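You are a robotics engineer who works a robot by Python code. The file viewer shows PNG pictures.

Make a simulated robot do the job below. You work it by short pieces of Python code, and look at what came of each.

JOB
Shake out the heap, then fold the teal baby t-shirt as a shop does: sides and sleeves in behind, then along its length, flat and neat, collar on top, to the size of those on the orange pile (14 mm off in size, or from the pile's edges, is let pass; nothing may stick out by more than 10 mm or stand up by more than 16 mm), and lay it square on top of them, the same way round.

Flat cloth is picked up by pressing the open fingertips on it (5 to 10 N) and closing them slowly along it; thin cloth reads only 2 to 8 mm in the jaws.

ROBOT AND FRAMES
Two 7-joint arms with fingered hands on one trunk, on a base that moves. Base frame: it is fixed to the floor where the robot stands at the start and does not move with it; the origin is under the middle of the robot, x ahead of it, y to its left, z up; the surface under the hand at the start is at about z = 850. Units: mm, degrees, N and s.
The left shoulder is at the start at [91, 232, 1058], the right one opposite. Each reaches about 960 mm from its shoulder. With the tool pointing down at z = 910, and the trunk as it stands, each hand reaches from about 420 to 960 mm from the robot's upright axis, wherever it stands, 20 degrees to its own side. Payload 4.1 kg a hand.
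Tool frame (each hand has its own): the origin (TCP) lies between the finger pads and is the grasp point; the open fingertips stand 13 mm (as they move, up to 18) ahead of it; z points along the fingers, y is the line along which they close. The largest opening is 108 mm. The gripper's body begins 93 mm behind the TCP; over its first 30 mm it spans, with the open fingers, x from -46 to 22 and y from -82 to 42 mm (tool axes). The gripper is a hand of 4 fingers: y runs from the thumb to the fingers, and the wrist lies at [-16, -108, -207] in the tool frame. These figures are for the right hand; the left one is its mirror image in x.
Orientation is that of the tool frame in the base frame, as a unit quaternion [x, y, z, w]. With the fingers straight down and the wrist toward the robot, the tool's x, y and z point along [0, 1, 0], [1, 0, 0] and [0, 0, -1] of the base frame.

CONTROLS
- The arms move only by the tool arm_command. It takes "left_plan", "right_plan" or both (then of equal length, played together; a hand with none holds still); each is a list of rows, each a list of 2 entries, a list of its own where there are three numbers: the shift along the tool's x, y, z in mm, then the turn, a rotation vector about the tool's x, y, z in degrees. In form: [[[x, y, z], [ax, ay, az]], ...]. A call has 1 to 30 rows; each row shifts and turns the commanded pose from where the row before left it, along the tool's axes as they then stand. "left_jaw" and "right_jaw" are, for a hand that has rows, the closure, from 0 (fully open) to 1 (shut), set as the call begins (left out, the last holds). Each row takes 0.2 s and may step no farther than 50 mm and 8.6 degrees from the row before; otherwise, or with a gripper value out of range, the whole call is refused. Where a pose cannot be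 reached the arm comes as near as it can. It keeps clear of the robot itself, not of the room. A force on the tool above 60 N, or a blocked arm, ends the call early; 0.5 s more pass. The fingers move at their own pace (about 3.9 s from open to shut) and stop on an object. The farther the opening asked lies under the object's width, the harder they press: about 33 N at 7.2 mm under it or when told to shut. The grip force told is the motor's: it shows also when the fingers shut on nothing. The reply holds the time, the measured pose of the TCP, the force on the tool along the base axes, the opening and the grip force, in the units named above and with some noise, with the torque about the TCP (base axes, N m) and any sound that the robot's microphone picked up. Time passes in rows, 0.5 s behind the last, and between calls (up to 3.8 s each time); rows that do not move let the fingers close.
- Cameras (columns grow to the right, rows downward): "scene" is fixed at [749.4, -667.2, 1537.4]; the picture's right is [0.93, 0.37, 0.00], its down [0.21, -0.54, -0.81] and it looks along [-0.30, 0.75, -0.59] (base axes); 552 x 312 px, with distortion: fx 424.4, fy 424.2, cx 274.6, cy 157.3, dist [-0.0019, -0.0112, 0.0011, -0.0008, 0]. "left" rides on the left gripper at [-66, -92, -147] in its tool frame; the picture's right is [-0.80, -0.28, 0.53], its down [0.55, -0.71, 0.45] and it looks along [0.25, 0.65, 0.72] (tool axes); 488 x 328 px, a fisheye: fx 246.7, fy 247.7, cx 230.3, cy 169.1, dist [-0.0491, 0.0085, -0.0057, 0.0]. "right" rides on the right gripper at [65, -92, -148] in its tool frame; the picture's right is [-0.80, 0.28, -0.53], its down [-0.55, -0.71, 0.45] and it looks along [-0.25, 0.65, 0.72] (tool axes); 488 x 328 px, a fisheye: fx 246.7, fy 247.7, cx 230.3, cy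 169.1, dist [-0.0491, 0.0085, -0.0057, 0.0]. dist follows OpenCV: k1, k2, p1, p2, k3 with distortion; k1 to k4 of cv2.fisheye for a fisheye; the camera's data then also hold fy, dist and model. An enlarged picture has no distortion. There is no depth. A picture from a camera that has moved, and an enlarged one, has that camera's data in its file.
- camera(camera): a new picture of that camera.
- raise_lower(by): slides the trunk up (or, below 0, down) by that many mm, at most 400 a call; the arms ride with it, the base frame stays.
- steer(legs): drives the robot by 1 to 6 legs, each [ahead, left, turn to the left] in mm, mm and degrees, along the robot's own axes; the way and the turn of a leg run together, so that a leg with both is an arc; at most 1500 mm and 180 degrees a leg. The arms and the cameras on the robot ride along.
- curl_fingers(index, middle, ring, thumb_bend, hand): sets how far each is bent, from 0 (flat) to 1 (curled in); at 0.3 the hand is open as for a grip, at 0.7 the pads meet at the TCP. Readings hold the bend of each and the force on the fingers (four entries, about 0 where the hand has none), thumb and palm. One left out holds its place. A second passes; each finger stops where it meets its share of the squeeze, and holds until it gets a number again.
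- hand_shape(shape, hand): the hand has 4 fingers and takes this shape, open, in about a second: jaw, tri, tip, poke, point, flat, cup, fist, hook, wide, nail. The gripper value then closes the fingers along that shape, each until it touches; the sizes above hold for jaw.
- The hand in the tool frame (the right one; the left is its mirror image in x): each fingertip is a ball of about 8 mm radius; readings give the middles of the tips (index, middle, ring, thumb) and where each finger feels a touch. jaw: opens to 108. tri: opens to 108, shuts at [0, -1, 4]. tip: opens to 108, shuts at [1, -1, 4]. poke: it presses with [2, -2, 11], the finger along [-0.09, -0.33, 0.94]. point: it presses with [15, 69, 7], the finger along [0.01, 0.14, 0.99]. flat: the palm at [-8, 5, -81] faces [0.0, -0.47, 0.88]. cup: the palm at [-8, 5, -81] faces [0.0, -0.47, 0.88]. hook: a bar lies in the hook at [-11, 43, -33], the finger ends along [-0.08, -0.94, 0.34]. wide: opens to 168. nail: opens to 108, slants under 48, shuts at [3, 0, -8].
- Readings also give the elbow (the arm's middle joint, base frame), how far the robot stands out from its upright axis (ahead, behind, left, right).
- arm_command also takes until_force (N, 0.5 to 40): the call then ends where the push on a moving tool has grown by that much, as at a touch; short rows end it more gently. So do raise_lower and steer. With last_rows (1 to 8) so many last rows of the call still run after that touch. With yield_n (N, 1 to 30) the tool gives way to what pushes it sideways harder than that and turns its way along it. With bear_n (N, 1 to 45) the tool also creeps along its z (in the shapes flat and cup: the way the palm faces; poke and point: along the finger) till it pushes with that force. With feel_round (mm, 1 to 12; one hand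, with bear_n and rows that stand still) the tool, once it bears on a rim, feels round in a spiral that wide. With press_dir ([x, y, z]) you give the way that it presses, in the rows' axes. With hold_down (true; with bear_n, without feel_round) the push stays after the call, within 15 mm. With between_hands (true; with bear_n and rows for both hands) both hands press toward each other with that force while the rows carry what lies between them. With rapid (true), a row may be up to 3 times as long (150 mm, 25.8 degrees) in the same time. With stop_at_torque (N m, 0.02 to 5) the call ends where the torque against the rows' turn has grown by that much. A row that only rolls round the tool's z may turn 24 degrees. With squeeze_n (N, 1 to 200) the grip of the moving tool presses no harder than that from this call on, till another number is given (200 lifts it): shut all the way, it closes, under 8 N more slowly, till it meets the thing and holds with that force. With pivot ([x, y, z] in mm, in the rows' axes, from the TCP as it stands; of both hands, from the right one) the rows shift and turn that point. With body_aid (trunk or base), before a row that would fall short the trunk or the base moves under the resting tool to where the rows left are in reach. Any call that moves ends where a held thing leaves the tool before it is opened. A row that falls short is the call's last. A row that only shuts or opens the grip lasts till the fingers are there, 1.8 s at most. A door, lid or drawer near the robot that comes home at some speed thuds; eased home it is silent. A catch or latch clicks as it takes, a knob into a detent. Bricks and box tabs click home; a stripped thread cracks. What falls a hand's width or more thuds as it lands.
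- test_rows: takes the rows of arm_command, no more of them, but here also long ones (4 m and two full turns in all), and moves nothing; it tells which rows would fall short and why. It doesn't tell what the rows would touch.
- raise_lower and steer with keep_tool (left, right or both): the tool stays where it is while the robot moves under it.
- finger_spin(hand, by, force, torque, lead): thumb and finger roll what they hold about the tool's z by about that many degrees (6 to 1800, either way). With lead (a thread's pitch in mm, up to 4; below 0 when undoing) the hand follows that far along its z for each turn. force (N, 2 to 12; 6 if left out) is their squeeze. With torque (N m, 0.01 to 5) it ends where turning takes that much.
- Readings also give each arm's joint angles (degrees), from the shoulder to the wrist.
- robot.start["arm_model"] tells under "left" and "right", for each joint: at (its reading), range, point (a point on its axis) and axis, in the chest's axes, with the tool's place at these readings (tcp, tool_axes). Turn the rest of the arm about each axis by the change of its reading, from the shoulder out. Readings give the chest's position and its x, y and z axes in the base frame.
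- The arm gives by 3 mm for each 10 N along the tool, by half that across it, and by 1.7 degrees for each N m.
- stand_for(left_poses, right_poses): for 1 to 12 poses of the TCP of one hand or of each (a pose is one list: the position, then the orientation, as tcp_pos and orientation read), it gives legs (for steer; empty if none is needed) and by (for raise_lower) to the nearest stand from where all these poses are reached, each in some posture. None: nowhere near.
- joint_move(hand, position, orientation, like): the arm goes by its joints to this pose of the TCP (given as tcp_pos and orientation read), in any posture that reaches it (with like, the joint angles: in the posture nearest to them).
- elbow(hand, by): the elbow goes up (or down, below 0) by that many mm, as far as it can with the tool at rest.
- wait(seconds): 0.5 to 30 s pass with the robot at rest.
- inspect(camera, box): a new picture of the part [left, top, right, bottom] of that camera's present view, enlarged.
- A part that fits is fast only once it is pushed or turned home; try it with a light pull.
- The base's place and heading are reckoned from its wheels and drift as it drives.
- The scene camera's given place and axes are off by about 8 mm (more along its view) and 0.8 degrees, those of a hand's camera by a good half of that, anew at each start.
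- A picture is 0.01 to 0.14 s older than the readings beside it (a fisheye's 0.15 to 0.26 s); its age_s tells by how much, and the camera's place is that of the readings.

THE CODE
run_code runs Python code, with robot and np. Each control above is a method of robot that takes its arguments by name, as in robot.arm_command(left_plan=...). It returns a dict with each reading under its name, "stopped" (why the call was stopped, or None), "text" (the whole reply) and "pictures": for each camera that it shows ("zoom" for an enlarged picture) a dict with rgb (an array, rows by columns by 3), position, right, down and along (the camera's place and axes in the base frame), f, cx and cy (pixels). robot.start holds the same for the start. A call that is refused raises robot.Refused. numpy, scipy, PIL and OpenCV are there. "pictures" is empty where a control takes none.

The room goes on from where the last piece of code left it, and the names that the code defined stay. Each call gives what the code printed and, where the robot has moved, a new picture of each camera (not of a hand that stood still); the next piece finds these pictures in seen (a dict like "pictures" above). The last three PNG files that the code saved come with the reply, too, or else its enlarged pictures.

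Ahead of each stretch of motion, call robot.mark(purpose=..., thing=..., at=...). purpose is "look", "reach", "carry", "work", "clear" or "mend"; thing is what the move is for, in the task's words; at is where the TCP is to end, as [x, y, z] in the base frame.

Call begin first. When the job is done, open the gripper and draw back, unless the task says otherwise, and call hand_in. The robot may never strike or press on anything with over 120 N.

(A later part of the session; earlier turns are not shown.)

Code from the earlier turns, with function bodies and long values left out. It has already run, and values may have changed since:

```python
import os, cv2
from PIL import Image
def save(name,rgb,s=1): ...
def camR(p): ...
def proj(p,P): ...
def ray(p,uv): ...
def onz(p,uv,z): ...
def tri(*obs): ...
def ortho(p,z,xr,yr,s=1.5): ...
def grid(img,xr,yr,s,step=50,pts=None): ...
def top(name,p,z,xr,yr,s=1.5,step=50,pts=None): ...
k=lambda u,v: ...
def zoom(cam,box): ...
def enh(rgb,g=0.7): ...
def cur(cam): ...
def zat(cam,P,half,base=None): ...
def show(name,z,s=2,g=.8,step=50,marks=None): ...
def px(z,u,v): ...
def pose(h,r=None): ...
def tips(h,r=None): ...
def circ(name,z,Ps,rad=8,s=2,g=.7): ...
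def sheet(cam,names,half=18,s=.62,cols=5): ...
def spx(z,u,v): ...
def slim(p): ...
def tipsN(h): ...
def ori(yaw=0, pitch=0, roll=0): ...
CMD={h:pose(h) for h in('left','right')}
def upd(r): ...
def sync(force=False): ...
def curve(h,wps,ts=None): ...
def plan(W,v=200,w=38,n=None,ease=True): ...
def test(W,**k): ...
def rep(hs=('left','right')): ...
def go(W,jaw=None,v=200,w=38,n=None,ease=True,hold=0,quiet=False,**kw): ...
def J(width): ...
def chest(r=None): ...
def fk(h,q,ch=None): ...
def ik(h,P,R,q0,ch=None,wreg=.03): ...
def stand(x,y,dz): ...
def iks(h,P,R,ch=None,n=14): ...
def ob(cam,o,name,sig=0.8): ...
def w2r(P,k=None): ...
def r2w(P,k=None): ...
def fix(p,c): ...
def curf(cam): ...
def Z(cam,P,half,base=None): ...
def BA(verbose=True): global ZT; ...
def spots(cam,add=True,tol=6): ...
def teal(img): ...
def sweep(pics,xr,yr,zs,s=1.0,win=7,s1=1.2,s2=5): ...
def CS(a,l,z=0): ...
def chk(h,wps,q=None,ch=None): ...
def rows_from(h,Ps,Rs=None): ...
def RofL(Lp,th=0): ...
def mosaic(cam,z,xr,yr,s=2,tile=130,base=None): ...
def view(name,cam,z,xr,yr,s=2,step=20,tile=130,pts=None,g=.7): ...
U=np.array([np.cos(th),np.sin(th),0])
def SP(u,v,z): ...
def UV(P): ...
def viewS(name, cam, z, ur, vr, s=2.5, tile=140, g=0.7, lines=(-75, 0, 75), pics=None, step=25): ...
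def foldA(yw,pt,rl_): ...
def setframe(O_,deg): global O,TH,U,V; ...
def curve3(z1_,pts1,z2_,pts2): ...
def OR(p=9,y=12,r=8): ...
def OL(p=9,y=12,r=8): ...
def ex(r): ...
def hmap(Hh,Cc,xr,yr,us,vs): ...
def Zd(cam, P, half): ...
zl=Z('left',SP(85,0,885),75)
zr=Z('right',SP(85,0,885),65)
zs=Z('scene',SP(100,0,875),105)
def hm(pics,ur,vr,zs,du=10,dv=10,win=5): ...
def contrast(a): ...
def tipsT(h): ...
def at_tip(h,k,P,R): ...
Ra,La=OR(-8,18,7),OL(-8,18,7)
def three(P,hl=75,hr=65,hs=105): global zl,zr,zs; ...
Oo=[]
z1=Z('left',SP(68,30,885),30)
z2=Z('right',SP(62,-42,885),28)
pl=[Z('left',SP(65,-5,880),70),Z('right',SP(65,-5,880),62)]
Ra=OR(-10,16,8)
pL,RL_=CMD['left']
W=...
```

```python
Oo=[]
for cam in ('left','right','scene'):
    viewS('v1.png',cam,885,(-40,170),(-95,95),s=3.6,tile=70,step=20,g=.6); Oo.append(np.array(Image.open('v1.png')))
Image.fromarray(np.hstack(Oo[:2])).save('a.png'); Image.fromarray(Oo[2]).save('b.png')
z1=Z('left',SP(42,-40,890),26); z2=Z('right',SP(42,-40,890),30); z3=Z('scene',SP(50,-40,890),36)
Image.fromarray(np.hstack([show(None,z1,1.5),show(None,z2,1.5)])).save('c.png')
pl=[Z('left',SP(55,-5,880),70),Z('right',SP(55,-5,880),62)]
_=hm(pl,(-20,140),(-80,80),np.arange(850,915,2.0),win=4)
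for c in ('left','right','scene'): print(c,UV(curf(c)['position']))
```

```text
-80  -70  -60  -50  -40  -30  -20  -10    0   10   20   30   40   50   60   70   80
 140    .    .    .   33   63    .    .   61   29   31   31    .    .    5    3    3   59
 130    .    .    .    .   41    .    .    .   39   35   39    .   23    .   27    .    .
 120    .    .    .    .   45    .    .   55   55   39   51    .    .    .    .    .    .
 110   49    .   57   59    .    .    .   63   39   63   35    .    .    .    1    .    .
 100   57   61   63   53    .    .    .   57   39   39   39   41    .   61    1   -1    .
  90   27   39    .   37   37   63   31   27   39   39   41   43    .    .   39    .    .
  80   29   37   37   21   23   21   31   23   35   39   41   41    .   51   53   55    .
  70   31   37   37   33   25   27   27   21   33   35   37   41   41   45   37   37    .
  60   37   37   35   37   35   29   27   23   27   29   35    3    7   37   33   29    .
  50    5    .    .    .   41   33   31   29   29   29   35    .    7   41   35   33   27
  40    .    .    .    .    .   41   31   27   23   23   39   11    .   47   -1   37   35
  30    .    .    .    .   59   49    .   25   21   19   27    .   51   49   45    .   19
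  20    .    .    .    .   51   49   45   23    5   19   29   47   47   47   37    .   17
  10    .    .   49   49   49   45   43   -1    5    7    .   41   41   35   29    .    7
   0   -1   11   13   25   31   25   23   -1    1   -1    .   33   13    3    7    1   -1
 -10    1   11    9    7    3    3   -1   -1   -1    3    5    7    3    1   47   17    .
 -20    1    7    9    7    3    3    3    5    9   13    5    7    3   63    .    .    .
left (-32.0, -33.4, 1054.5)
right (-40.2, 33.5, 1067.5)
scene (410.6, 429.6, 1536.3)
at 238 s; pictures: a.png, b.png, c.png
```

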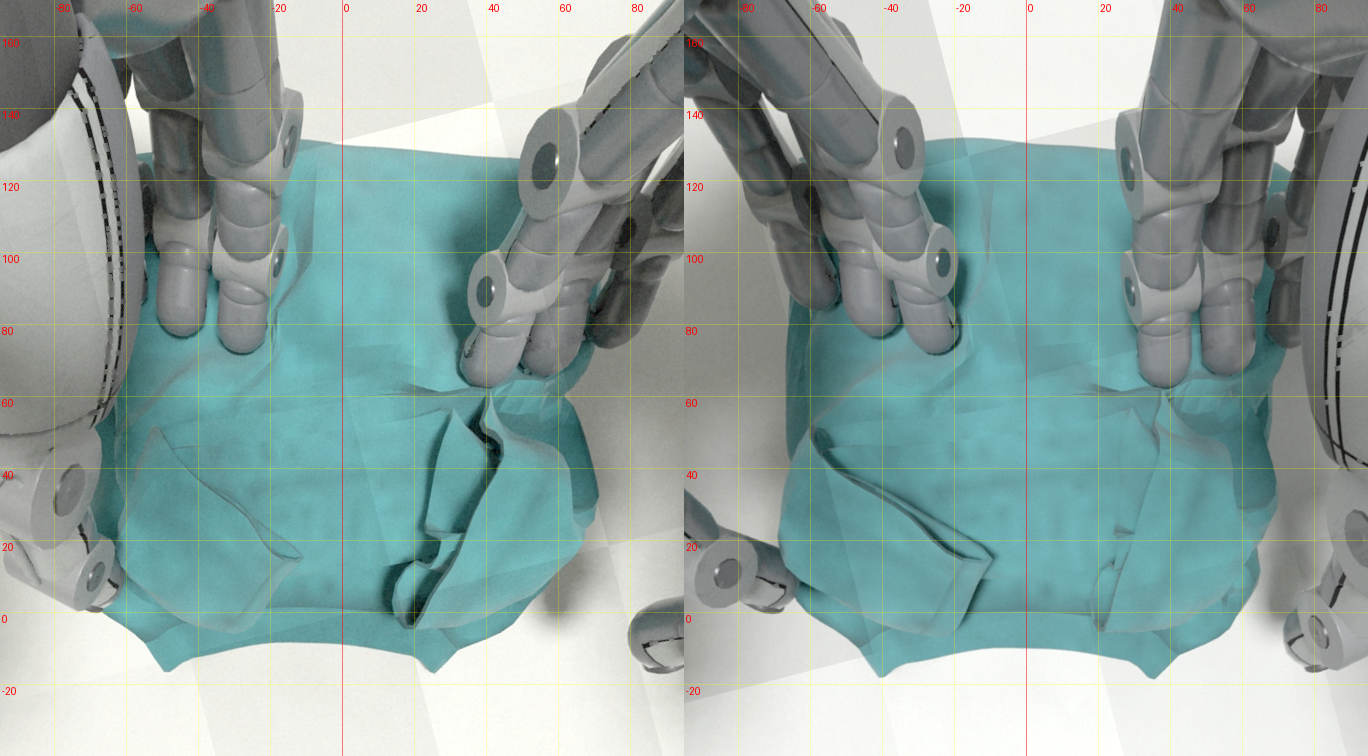

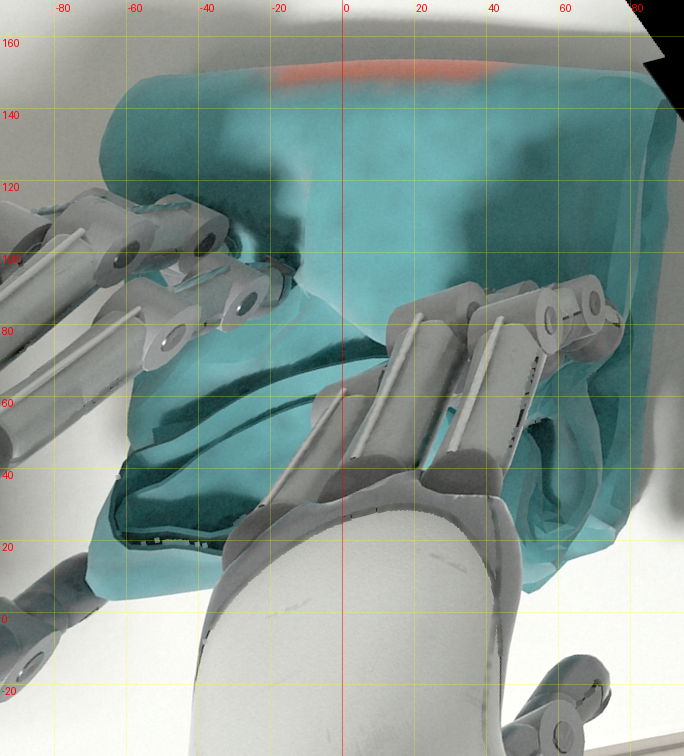

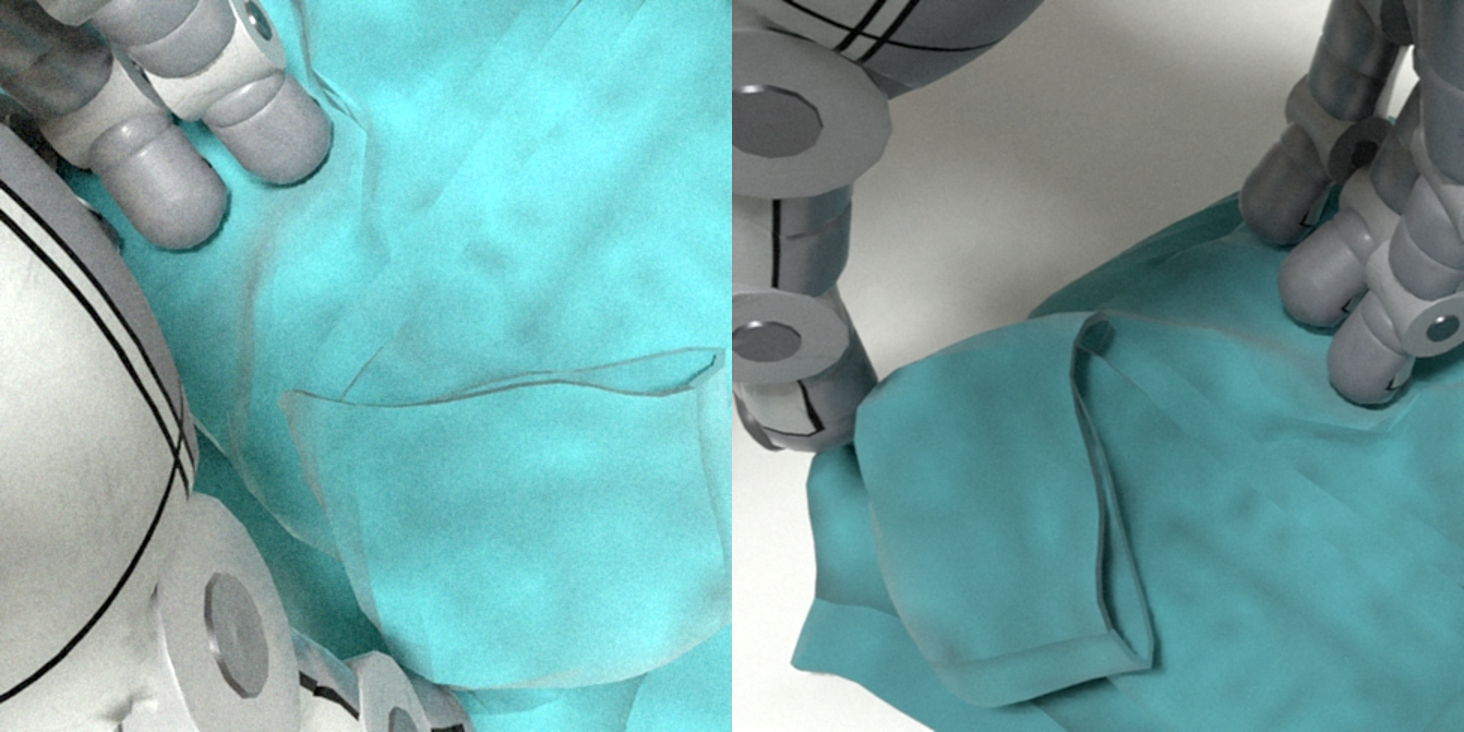

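```python
def tipm(h,w):
    y=8+w/2; T=np.array([[8.8,y,4.3],[-9.7,y,4.0],[-28,y,0.3],[np.interp(w,[0,44,108],[1,-2.8,-7]),-y-.3,np.interp(w,[0,108],[3.3,2.2])]])
    if h=='left': T[:,0]*=-1
    return T
def OH(h,p,y=12,r=8): return OR(p,y,r) if h=='right' else OL(p,y,r)
def tp(h,k,P,w,p,y=12,r=8):
    R=OH(h,p,y,r); return (np.array(P)-R.apply(tipm(h,w)[k]),R)
def tipsat(h,wp,w): return [UV(wp[0]+wp[1].apply(t)) for t in tipm(h,w)]
sync(True)
sL=tp('left',3,SP(36,-51,890),40,-15,11,10); sR=tp('right',3,SP(48,43,888),40,-13,11,10)
print(tipsat('left',sL,40),tipsat('right',sR,40))
W={'left':[(CMD['left'][0]+[0,0,30],CMD['left'][1]),(sL[0]+[0,0,34],sL[1])],'right':[(CMD['right'][0]+[0,0,20]+3*U,CMD['right'][1]),(sR[0]+[0,0,32],sR[1])]}
test({'left':W['left']+[sL],'right':W['right']+[sR]})
```

```text
[(86.4, -27.1, 876.3), (89.9, -45.0, 873.3), (94.4, -63.1, 873.7), (36.0, -51.0, 890.0)] [(99.0, 19.3, 876.1), (102.5, 37.2, 873.2), (106.9, 55.4, 873.6), (48.0, 43.0, 888.0)]
4 rows: every row is in reach
left fingertips at the last pose, as now bent (base frame): [[562.0, -148.0, 872.0], [571.0, -131.0, 870.0], [579.0, -115.0, 870.0], [495.0, -97.0, 893.0]]
right fingertips at the last pose, as now bent (base frame): [[564.0, -189.0, 871.0], [563.0, -207.0, 868.0], [563.0, -225.0, 870.0], [480.0, -201.0, 890.0]]
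at 238 s; pictures: scene
```

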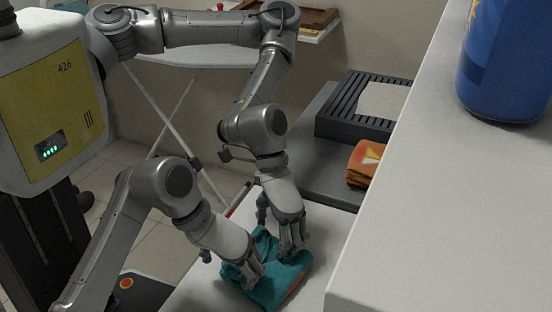

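```python
robot.mark(purpose='mend',thing='teal baby t-shirt',at=sR[0].tolist())
r=go({h:W[h][:1] for h in W},n=2,quiet=True,ease=False)
r=go({h:W[h][1:] for h in W},jaw={'left':J(40),'right':J(40)},n=5)
for h in ('left','right'): print(h,[UV(t) for t in tips(h)])
three(SP(55,-3,890),62,55,75)
Oo=[]
for cam in ('left','right'):
    viewS('v1.png',cam,895,(-40,150),(-95,95),s=3.6,tile=70,step=20,g=.6); Oo.append(np.array(Image.open('v1.png')))
three(SP(55,-3,890),62,55,75)
Image.fromarray(np.hstack(Oo[:2])).save('c.png')
```

```text
["left joints allow a turn about the tool's z of: [220.0, -50.0]", "right joints allow a turn about the tool's z of: [70.0, -260.0]"]
t 240.6 err {'left': 1.0, 'right': 1.0}
left [ 531.2 -120.8  920.2] F [-0.5, 1.3, -0.2] w 38.1 g 0.1 ff [0.0, 0.0, 0.0, 0.0, 0.1, 0.0] elb [395.0, 270.0, 1212.0] q [83, 50, -87, 121, 66, -57, 72]
right [ 523.  -197.1  916.2] F [1.7, -1.9, 2.0] w 38.7 g 0.0 ff [0.0, 0.0, 0.0, 0.0, 0.0, 0.0] elb [354.0, -544.0, 998.0] q [50, 35, -50, 126, 44, -102, 85]
["left joints allow a turn about the tool's z of: [210.0, -30.0]", "right joints allow a turn about the tool's z of: [40.0, -240.0]"]
left [(86.2, -27.0, 911.5), (91.1, -44.8, 908.2), (95.4, -61.3, 909.2), (38.5, -49.1, 923.6)]
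right [(97.1, 19.7, 906.4), (102.2, 37.0, 903.9), (105.9, 53.6, 905.5), (48.1, 42.7, 919.3)]
at 241 s; pictures: scene, right, left, a.png, b.png, c.png
```

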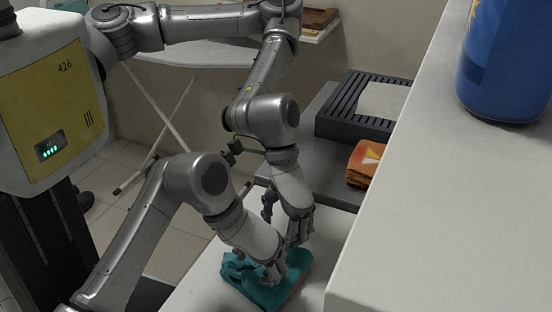

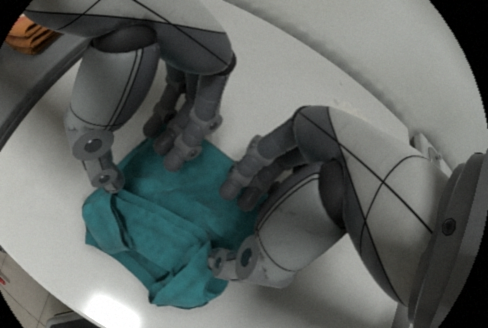

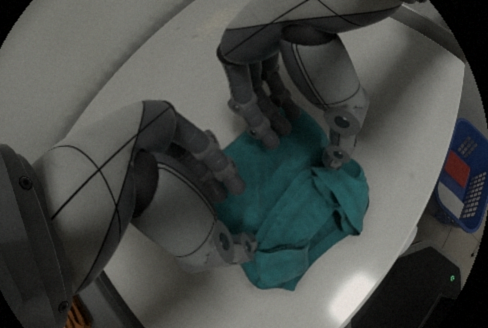

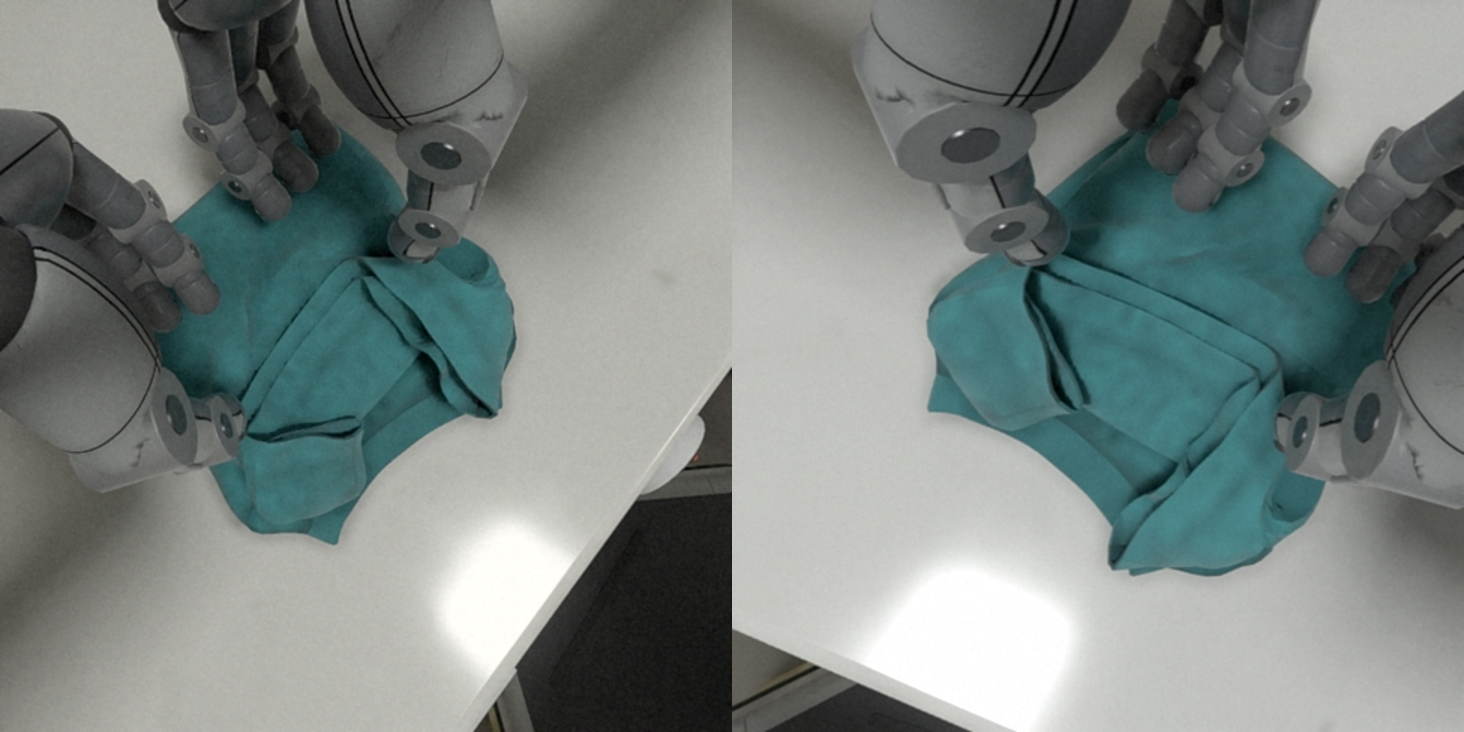

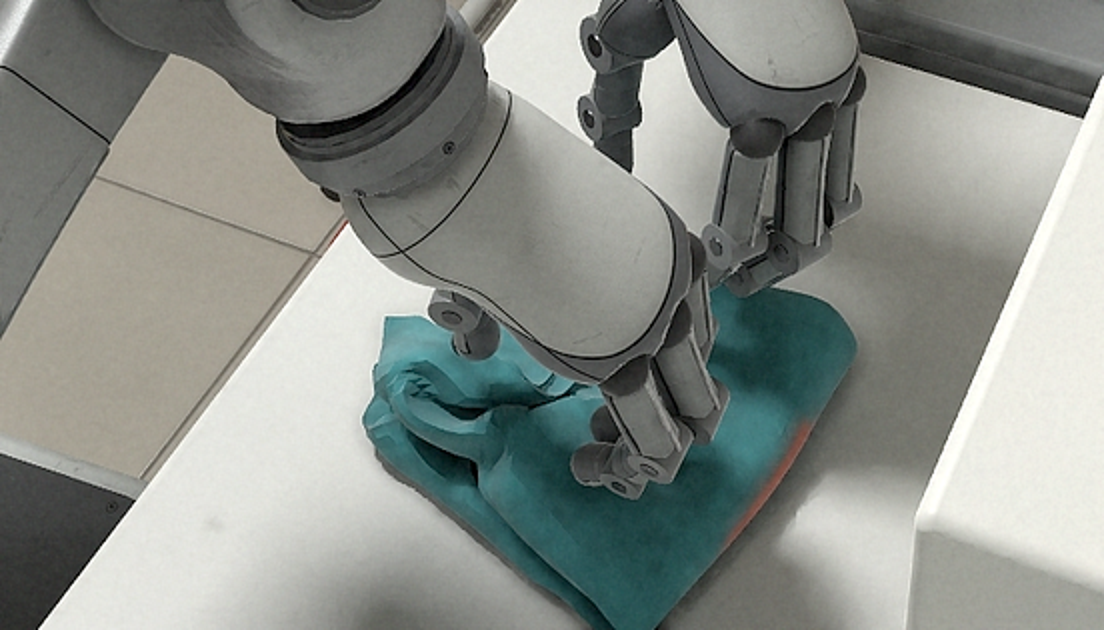

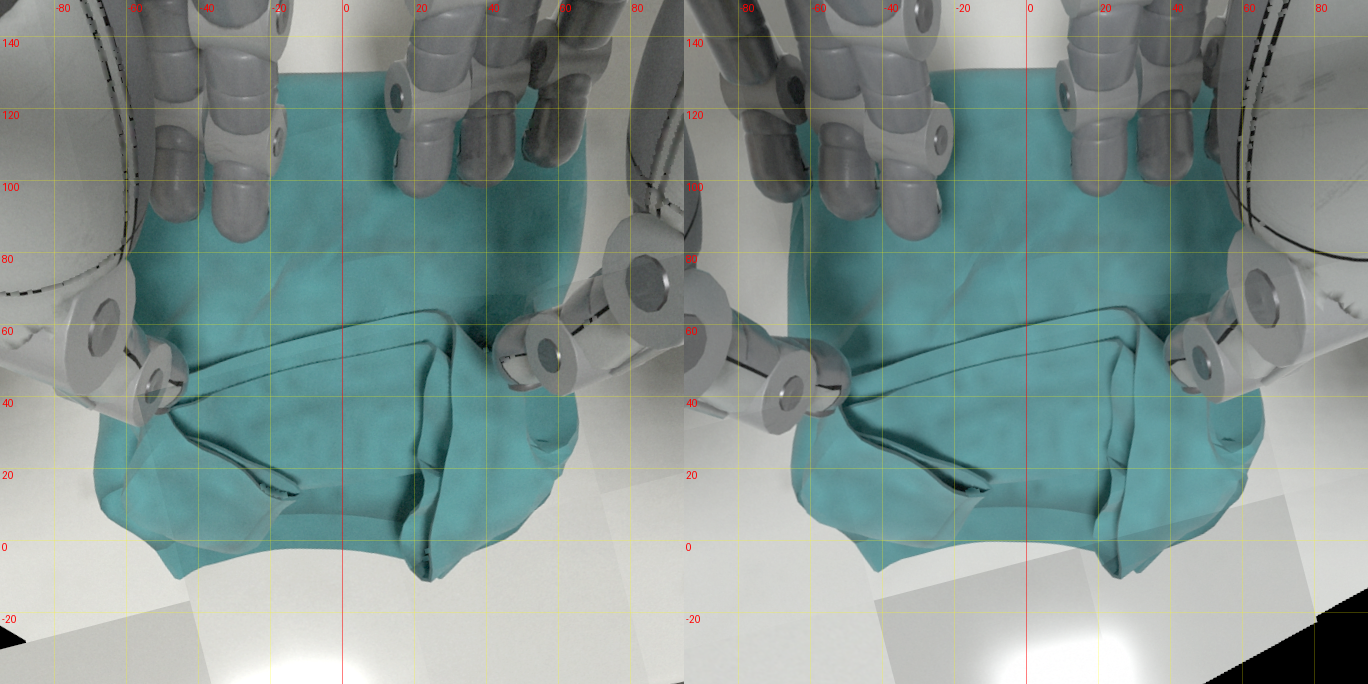

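```python
sync(True)
MR=SP(104,32,874); ML=SP(89,-45,874)
sL=tp('left',1,ML,39,-15,11,10); sR=tp('right',1,MR,39,-13,11,10)
print(tipsat('left',sL,39),tipsat('right',sR,39))
robot.mark(purpose='mend',thing='teal baby t-shirt',at=sR[0].tolist())
r=go({'left':[sL],'right':[sR]},v=60,quiet=True)
ws=np.linspace(39,76,8)[1:]
W={'left':[tp('left',1,ML,w,np.interp(w,[39,76],[-15,-6]),np.interp(w,[39,76],[11,12]),10) for w in ws],
   'right':[tp('right',1,MR,w,np.interp(w,[39,76],[-13,-5.5]),np.interp(w,[39,76],[11,14]),10) for w in ws]}
def run(W,jaw={},**kw):
    a={}; e={}
    for h in W: a[h+'_plan'],e[h]=rows_from(h,[w[0] for w in W[h]],[w[1] for w in W[h]])
    a.update({h+'_jaw':float(x) for h,x in jaw.items()})
    r=upd(robot.arm_command(**a,**kw)); CMD.update(e)
    if r['stopped']: print('STOPPED',r['stopped']); sync(True)
    rep(list(W)); ex(r); return r
robot.mark(purpose='mend',thing='teal baby t-shirt',at=W['right'][-1][0].tolist())
r=run(W,{'left':J(76),'right':J(76)})
for h in ('left','right'): print(h,[UV(t) for t in tips(h)])
three(SP(40,-3,885),62,55,75)
```

```text
[(85.4, -27.1, 876.9), (89.0, -45.0, 874.0), (93.5, -63.1, 874.3), (36.0, -50.7, 890.4)] [(100.4, 14.1, 876.9), (104.0, 32.0, 874.0), (108.4, 50.1, 874.4), (50.4, 37.4, 888.6)]
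["left joints allow a turn about the tool's z of: [210.0, -30.0]", "right joints allow a turn about the tool's z of: [30.0, -240.0]"]
left [ 512.1 -111.   884.4] F [2.5, -0.2, -0.6] w 74.7 g 0.1 ff [0.1, 0.0, 0.0, 0.0, 0.0, 0.1] elb [375.0, 301.0, 1165.0] q [74, 53, -88, 127, 45, -55, 80]
right [ 506.8 -194.5  884.4] F [0.5, -0.4, 1.0] w 47.4 g 2.8 ff [0.1, 0.1, 0.0, 0.1, 0.0, 0.1] elb [330.0, -553.0, 971.0] q [45, 35, -57, 130, 30, -98, 86]
[]
left [(83.5, -27.3, 877.4), (87.3, -45.4, 873.8), (92.6, -61.9, 874.7), (-1.4, -61.1, 885.2)]
right [(85.4, 19.8, 879.1), (90.1, 37.0, 876.7), (95.2, 53.4, 876.8), (32.6, 44.0, 884.5)]
at 244 s; pictures: scene, right, left, a.png, b.png
```

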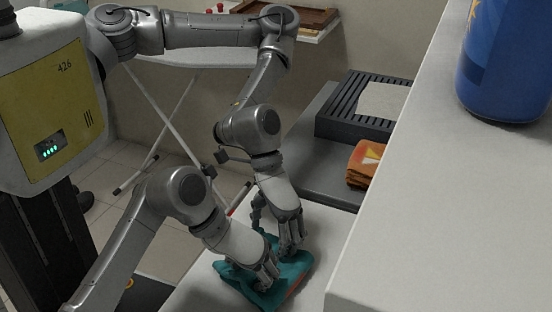

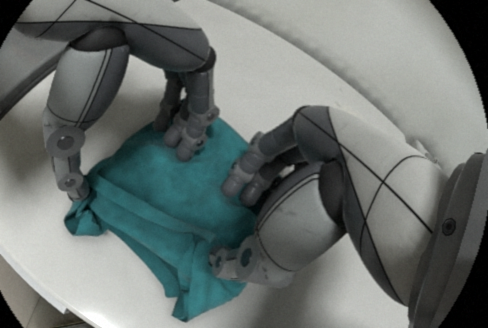

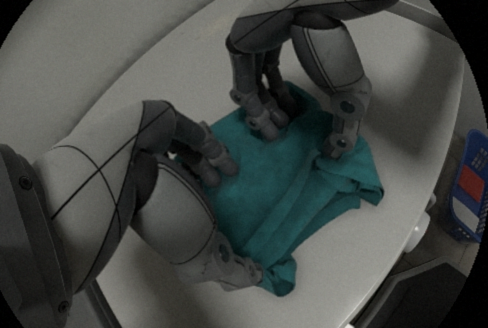

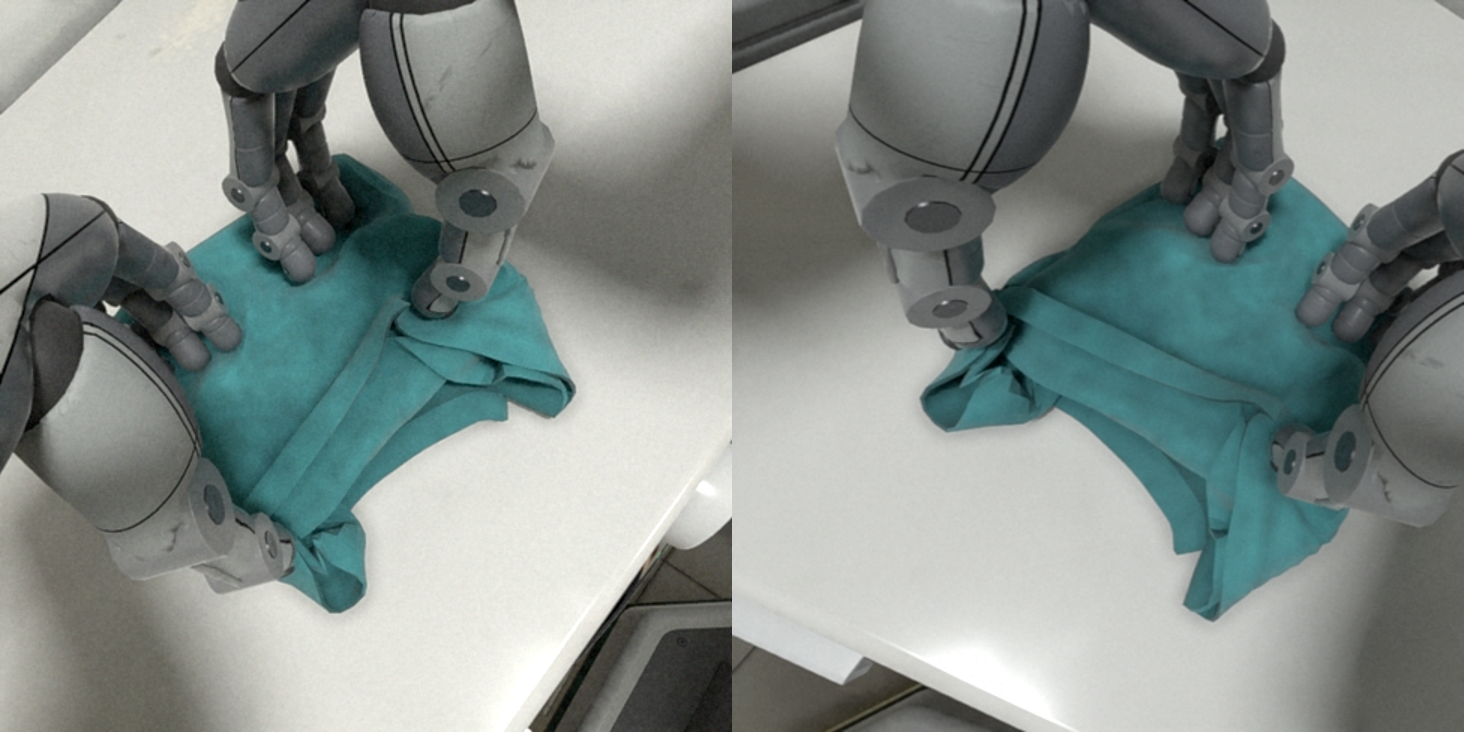

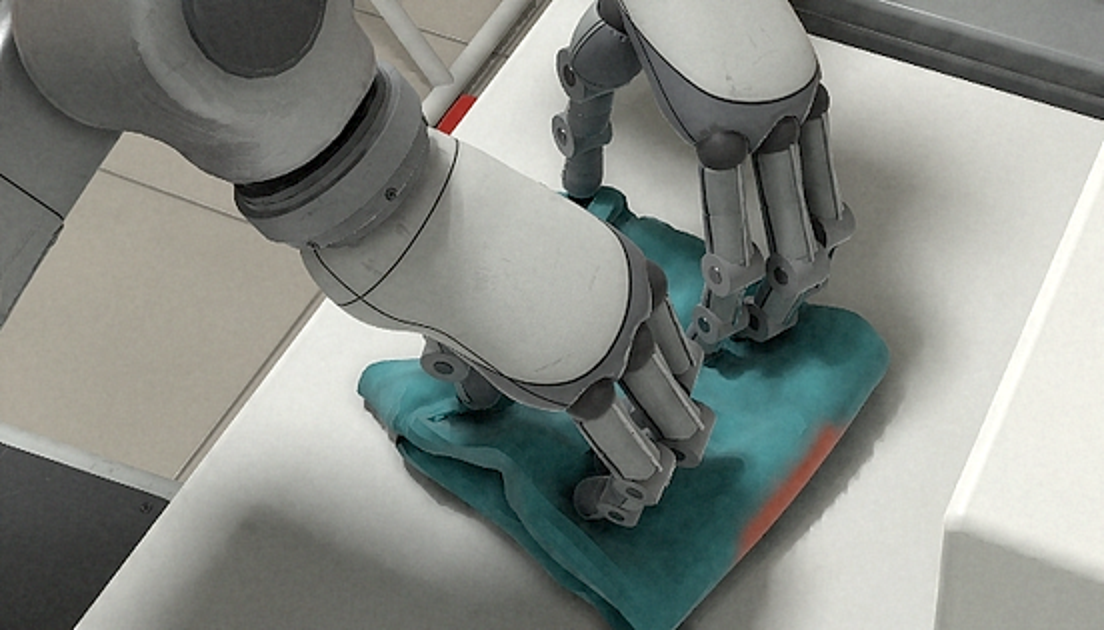

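```python
def tops(z,ur,vr,s=3.4,name='c.png',cams=('left','right'),tile=70,step=20):
    Oo=[]
    for cam in cams:
        viewS('v1.png',cam,z,ur,vr,s=s,tile=tile,step=step,g=.6); Oo.append(np.array(Image.open('v1.png')))
    os.remove('v1.png'); Image.fromarray(np.hstack(Oo)).save(name)
tops(880,(-60,150),(-100,100))
z1=Z('left',SP(5,45,875),36); z2=Z('right',SP(-5,-50,875),32)
Image.fromarray(np.hstack([show(None,z1,1.5),show(None,z2,1.5)])).save('a.png')
pl=[Z('left',SP(30,-3,880),66),Z('right',SP(30,-3,880),60)]
_=hm(pl,(-40,100),(-80,80),np.arange(850,910,2.0),win=4)
```

```text
-80  -70  -60  -50  -40  -30  -20  -10    0   10   20   30   40   50   60   70   80
 100   47    .    .   31    .    .    .   23   37   21   49    .   39   41   57   53   43
  90   55   55    .   37   35   35   27   27   23   25   27   39   33   29   25   57   35
  80   27   39    .    5    5   35   31   29   11   21   21    3    3   25    .   51   35
  70   29   41   47   19   23   21   31   21   23   25   23   17   25   23    9   51    .
  60   27   45   47   35   29   31   19   19   21   27   35   31   29   25   57    .   47
  50   57   43   49   27   25   23   19   21   25   25   31   27   33    .    .    .    .
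  40    .   49   35   29   25   19   -1   -1   17   35   43   33   43    .    .    .    .
  30    9    .   43   29   31    1    1   13   27   55    .   31   55    .    .    .    .
  20   27    .    .   23    3   29   19   19   43   -1   29   29   31   57    .   27   27
  10    .    .   41   27   17   23   -1    1    1    5    3   27   29   29   29   29   27
   0    .    .    .   23   15    7   -1   -1   -1   -1   -1    .   27   27   25   23   21
 -10    .    .    .    .   17    7    1   -1   -1   -1   -1    1    1   19   21   19    9
 -20   45   19   19   23   21   15   15    9    1    1   -1    1    1    1   15   15   -1
 -30    3   17   19    9   21   19   53    .    5    .    .    1    1    1   19   13   -1
 -40   25    7   15    9   21   29    .    .    .    .    .    .    5   57   57   45   39
at 244 s; pictures: c.png, a.png
```

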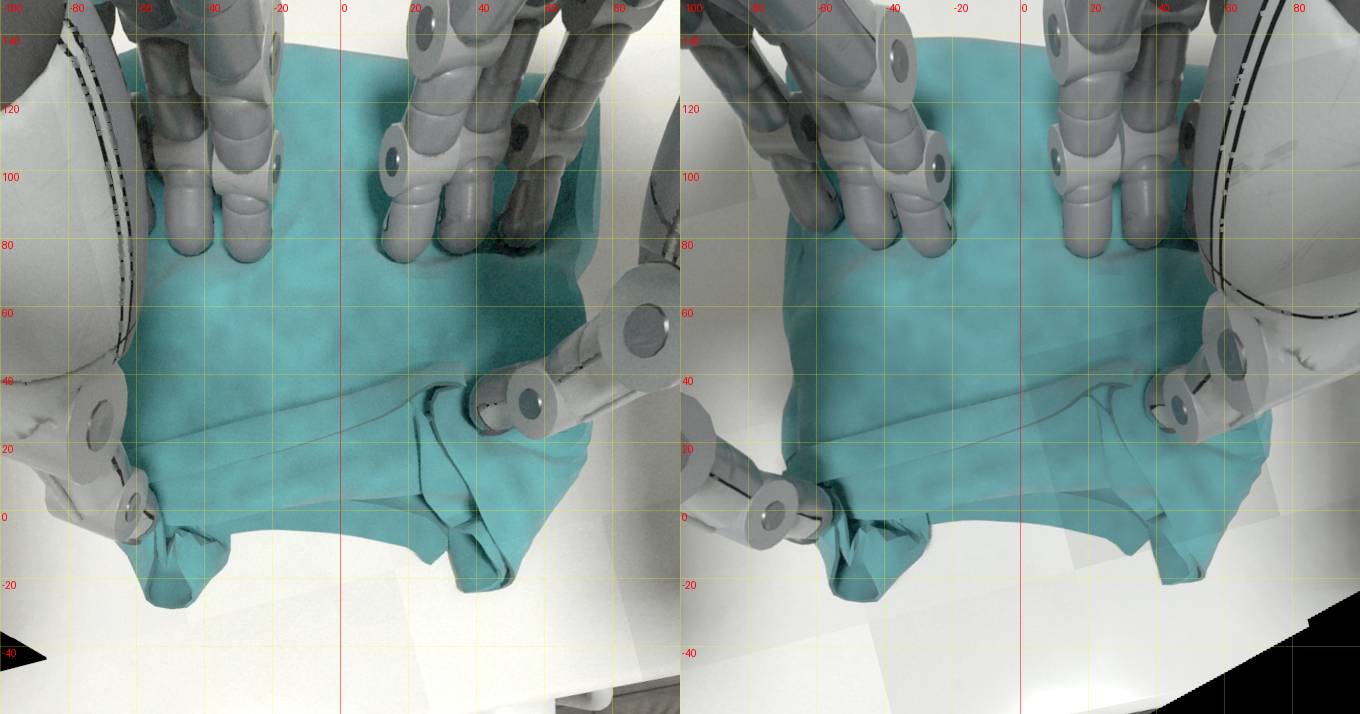

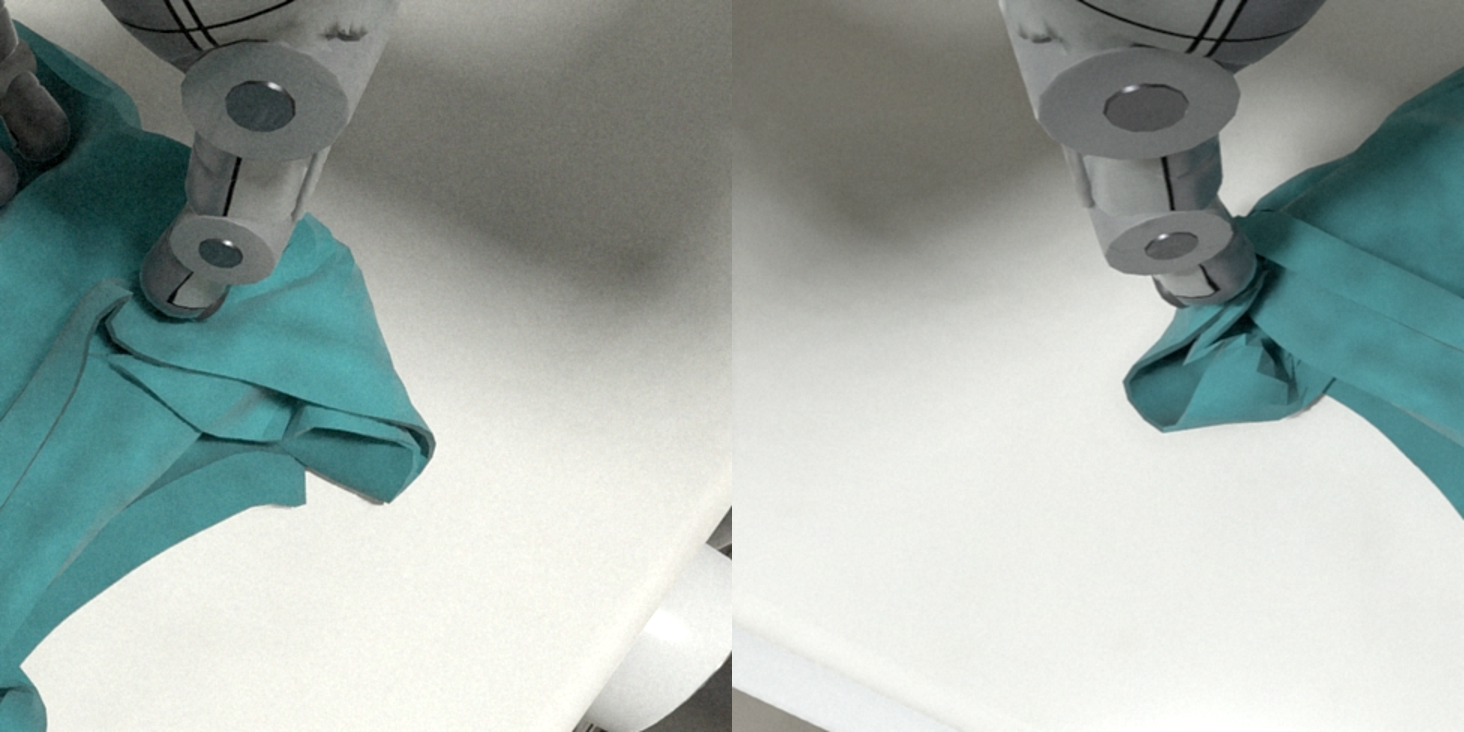

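```python
sync(True)
ML=SP(87,-45.4,874); MR=SP(91,37,880)
wl=np.linspace(75,108,8)[1:]; wr=np.interp(range(7),[0,1,6],[47,48,78])
W={'left':[tp('left',1,ML,w,np.interp(w,[75,108],[-6,0]),12,10) for w in wl],
   'right':[tp('right',1,MR,w,np.interp(w,[47,78],[-8.5,-4.5]),np.interp(w,[47,78],[14,15]),10) for w in wr]}
print(tipsat('left',W['left'][-1],108),tipsat('right',W['right'][0],47),tipsat('right',W['right'][-1],78))
robot.mark(purpose='mend',thing='teal baby t-shirt',at=W['right'][-1][0].tolist())
r=run(W,{'left':0,'right':J(80)})
for h in ('left','right'): print(h,[UV(t) for t in tips(h)])
three(SP(20,-3,880),66,60,80)
```

```text
[(83.2, -27.5, 876.9), (87.0, -45.4, 874.0), (90.9, -63.7, 874.5), (-35.1, -68.9, 876.2)] [(86.5, 19.3, 882.9), (91.0, 37.0, 880.0), (96.0, 55.0, 880.4), (29.3, 47.5, 891.5)] [(86.2, 19.4, 882.9), (91.0, 37.0, 880.0), (96.1, 55.0, 880.5), (-0.5, 58.4, 889.6)]
left [ 495.5 -103.3  879.6] F [1.3, -0.2, 0.5] w 104.7 g 0.0 ff [0.1, 0.1, 0.0, 0.0, 0.0, 0.0] elb [353.0, 323.0, 1134.0] q [67, 55, -88, 132, 31, -57, 85]
right [ 491.2 -195.3  889.6] F [-0.2, -1.6, 1.1] w 81.6 g 0.0 ff [0.0, 0.1, 0.0, 0.0, 0.1, 0.0] elb [325.0, -557.0, 968.0] q [44, 36, -57, 134, 27, -99, 86]
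[]
left [(82.9, -27.9, 877.8), (87.2, -46.3, 875.1), (92.0, -64.1, 874.0), (-33.5, -68.9, 876.7)]
right [(87.4, 18.5, 883.5), (91.1, 35.7, 879.4), (96.0, 53.2, 881.6), (-1.6, 56.9, 889.1)]
at 246 s; pictures: scene, right, left, a.png, b.png
```

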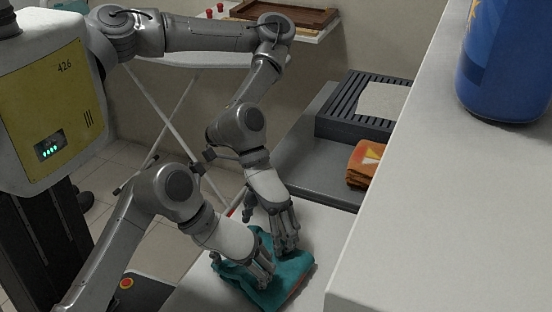

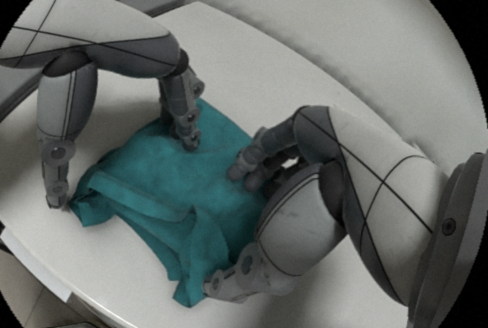

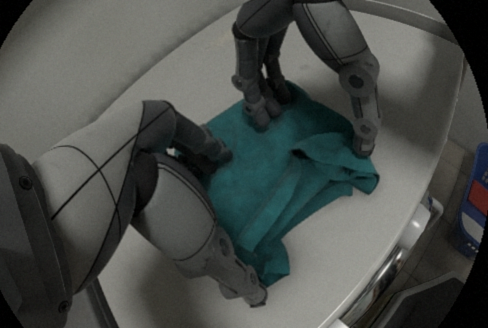

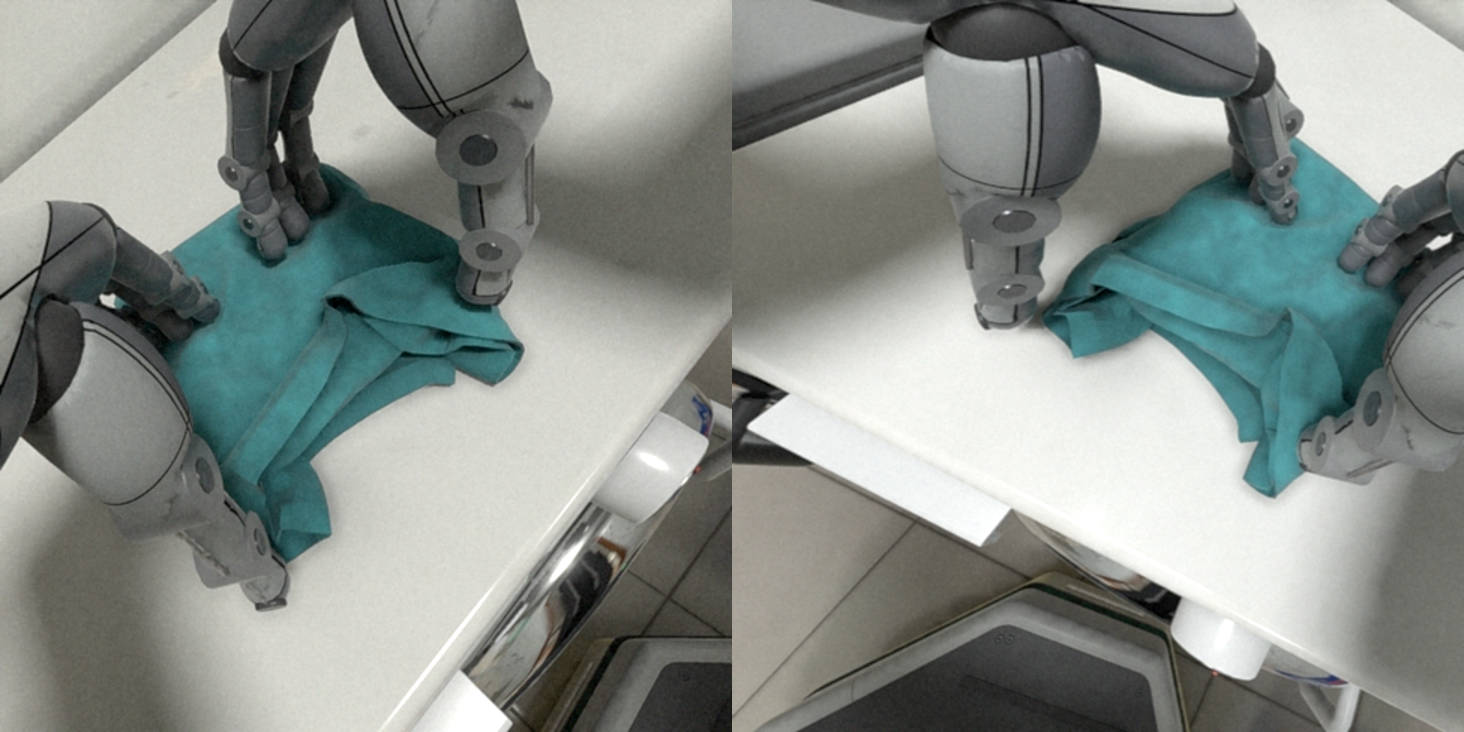

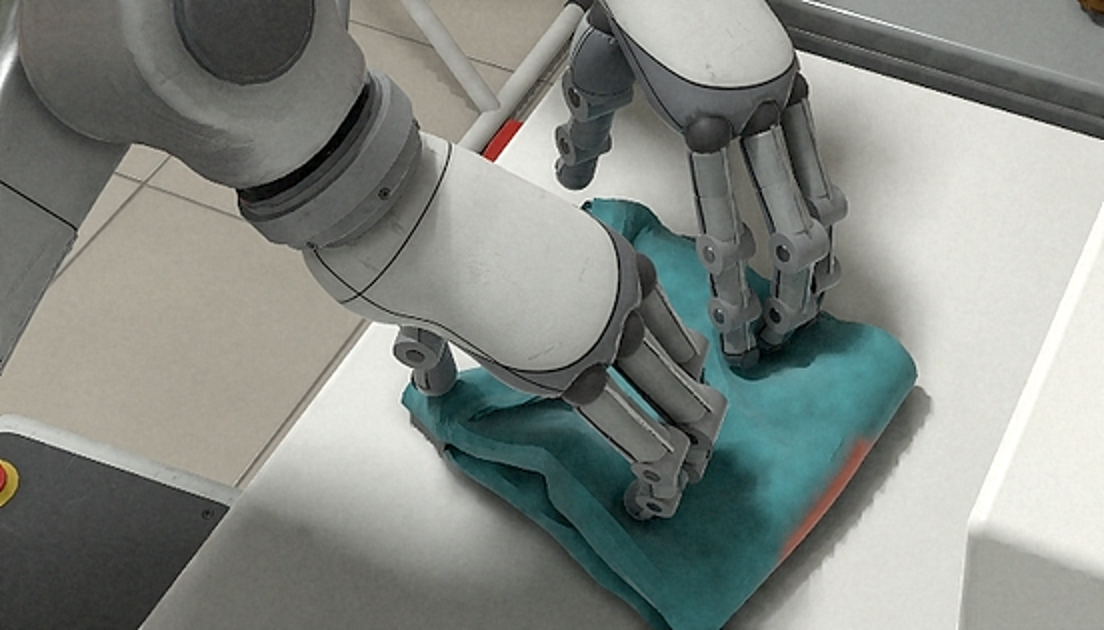

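```python
tops(885,(-60,150),(-100,100))
z1=Z('left',SP(15,30,882),42); z2=Z('right',SP(5,-35,878),42)
Image.fromarray(np.hstack([show(None,z1,1.5),show(None,z2,1.5)])).save('a.png')
z3=Z('left',SP(5,-35,878),42); z4=Z('right',SP(15,30,882),42)
Image.fromarray(np.hstack([show(None,z4,1.5),show(None,z3,1.5)])).save('b.png')
pl=[Z('left',SP(20,-3,880),66),Z('right',SP(20,-3,880),60)]
_=hm(pl,(-40,80),(-80,80),np.arange(850,915,2.0),win=3.5,du=8)
for c in ('left','right','scene'): print(c,UV(curf(c)['position']))
```

```text
-80  -70  -60  -50  -40  -30  -20  -10    0   10   20   30   40   50   60   70   80
  80   21    .    .    7   13   19   23   29   13   19   17   19   23   25    .   51   33
  72   55   25   45   17   19   21   27   15   15   19   21   23   29   63   21   39   39
  64   61   31   47   27   25   25   17    1   17   23   23   29   31   31   25   45   51
  56   31   35   51   25   37   21   17   13   19   21   39   33   33   31   29   63   59
  48   27   37   39   39   47   23   11   19   21   29   43   37   35   31   39   63   63
  40   25   35   35   43   53   15   15   11   21   43   51   35   29   31   23   63    .
  32   25   35   33   25   23   13    7   17   -1   55   37   33   31   29   27    .   25
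  24   61   39   33   31   17   17    3    3   -1   63   31   29   27   29   31    .   19
  16   53    .   37   35   25   23   17   15    3    1   -1   27   27   31   49    .    .
   8   21   63    .   17   27   27   17    7    5    5    3   59   25   33    .    .    .
   0    .    .    .   29   33   -1   -1   -1   -1   -1   -1   63   23   25   41   11    7
  -8    .   25   33   29   11    1   -1   -1   -1   -1   -1   -1    .   23   43   19   11
 -16   35   25   31    9    9    1    1   -1   -1   -1   -1   -1   -1   17   55   11   25
 -24    .    .   19   11    3    3    5   -1    1    3    3   -1   -1   -1    9   11   -1
 -32    .    .    1    1    1    1   13   55   51    .    .    3   -1   -1   -1   -1   31
 -40   49   29   -1    1   -1    5   57   63   61    .    .    .   63    5    1   33   -1
left (-74.4, -35.7, 1037.5)
right (-41.6, 23.8, 1050.9)
scene (410.6, 429.6, 1536.3)
at 246 s; pictures: c.png, a.png, b.png
```

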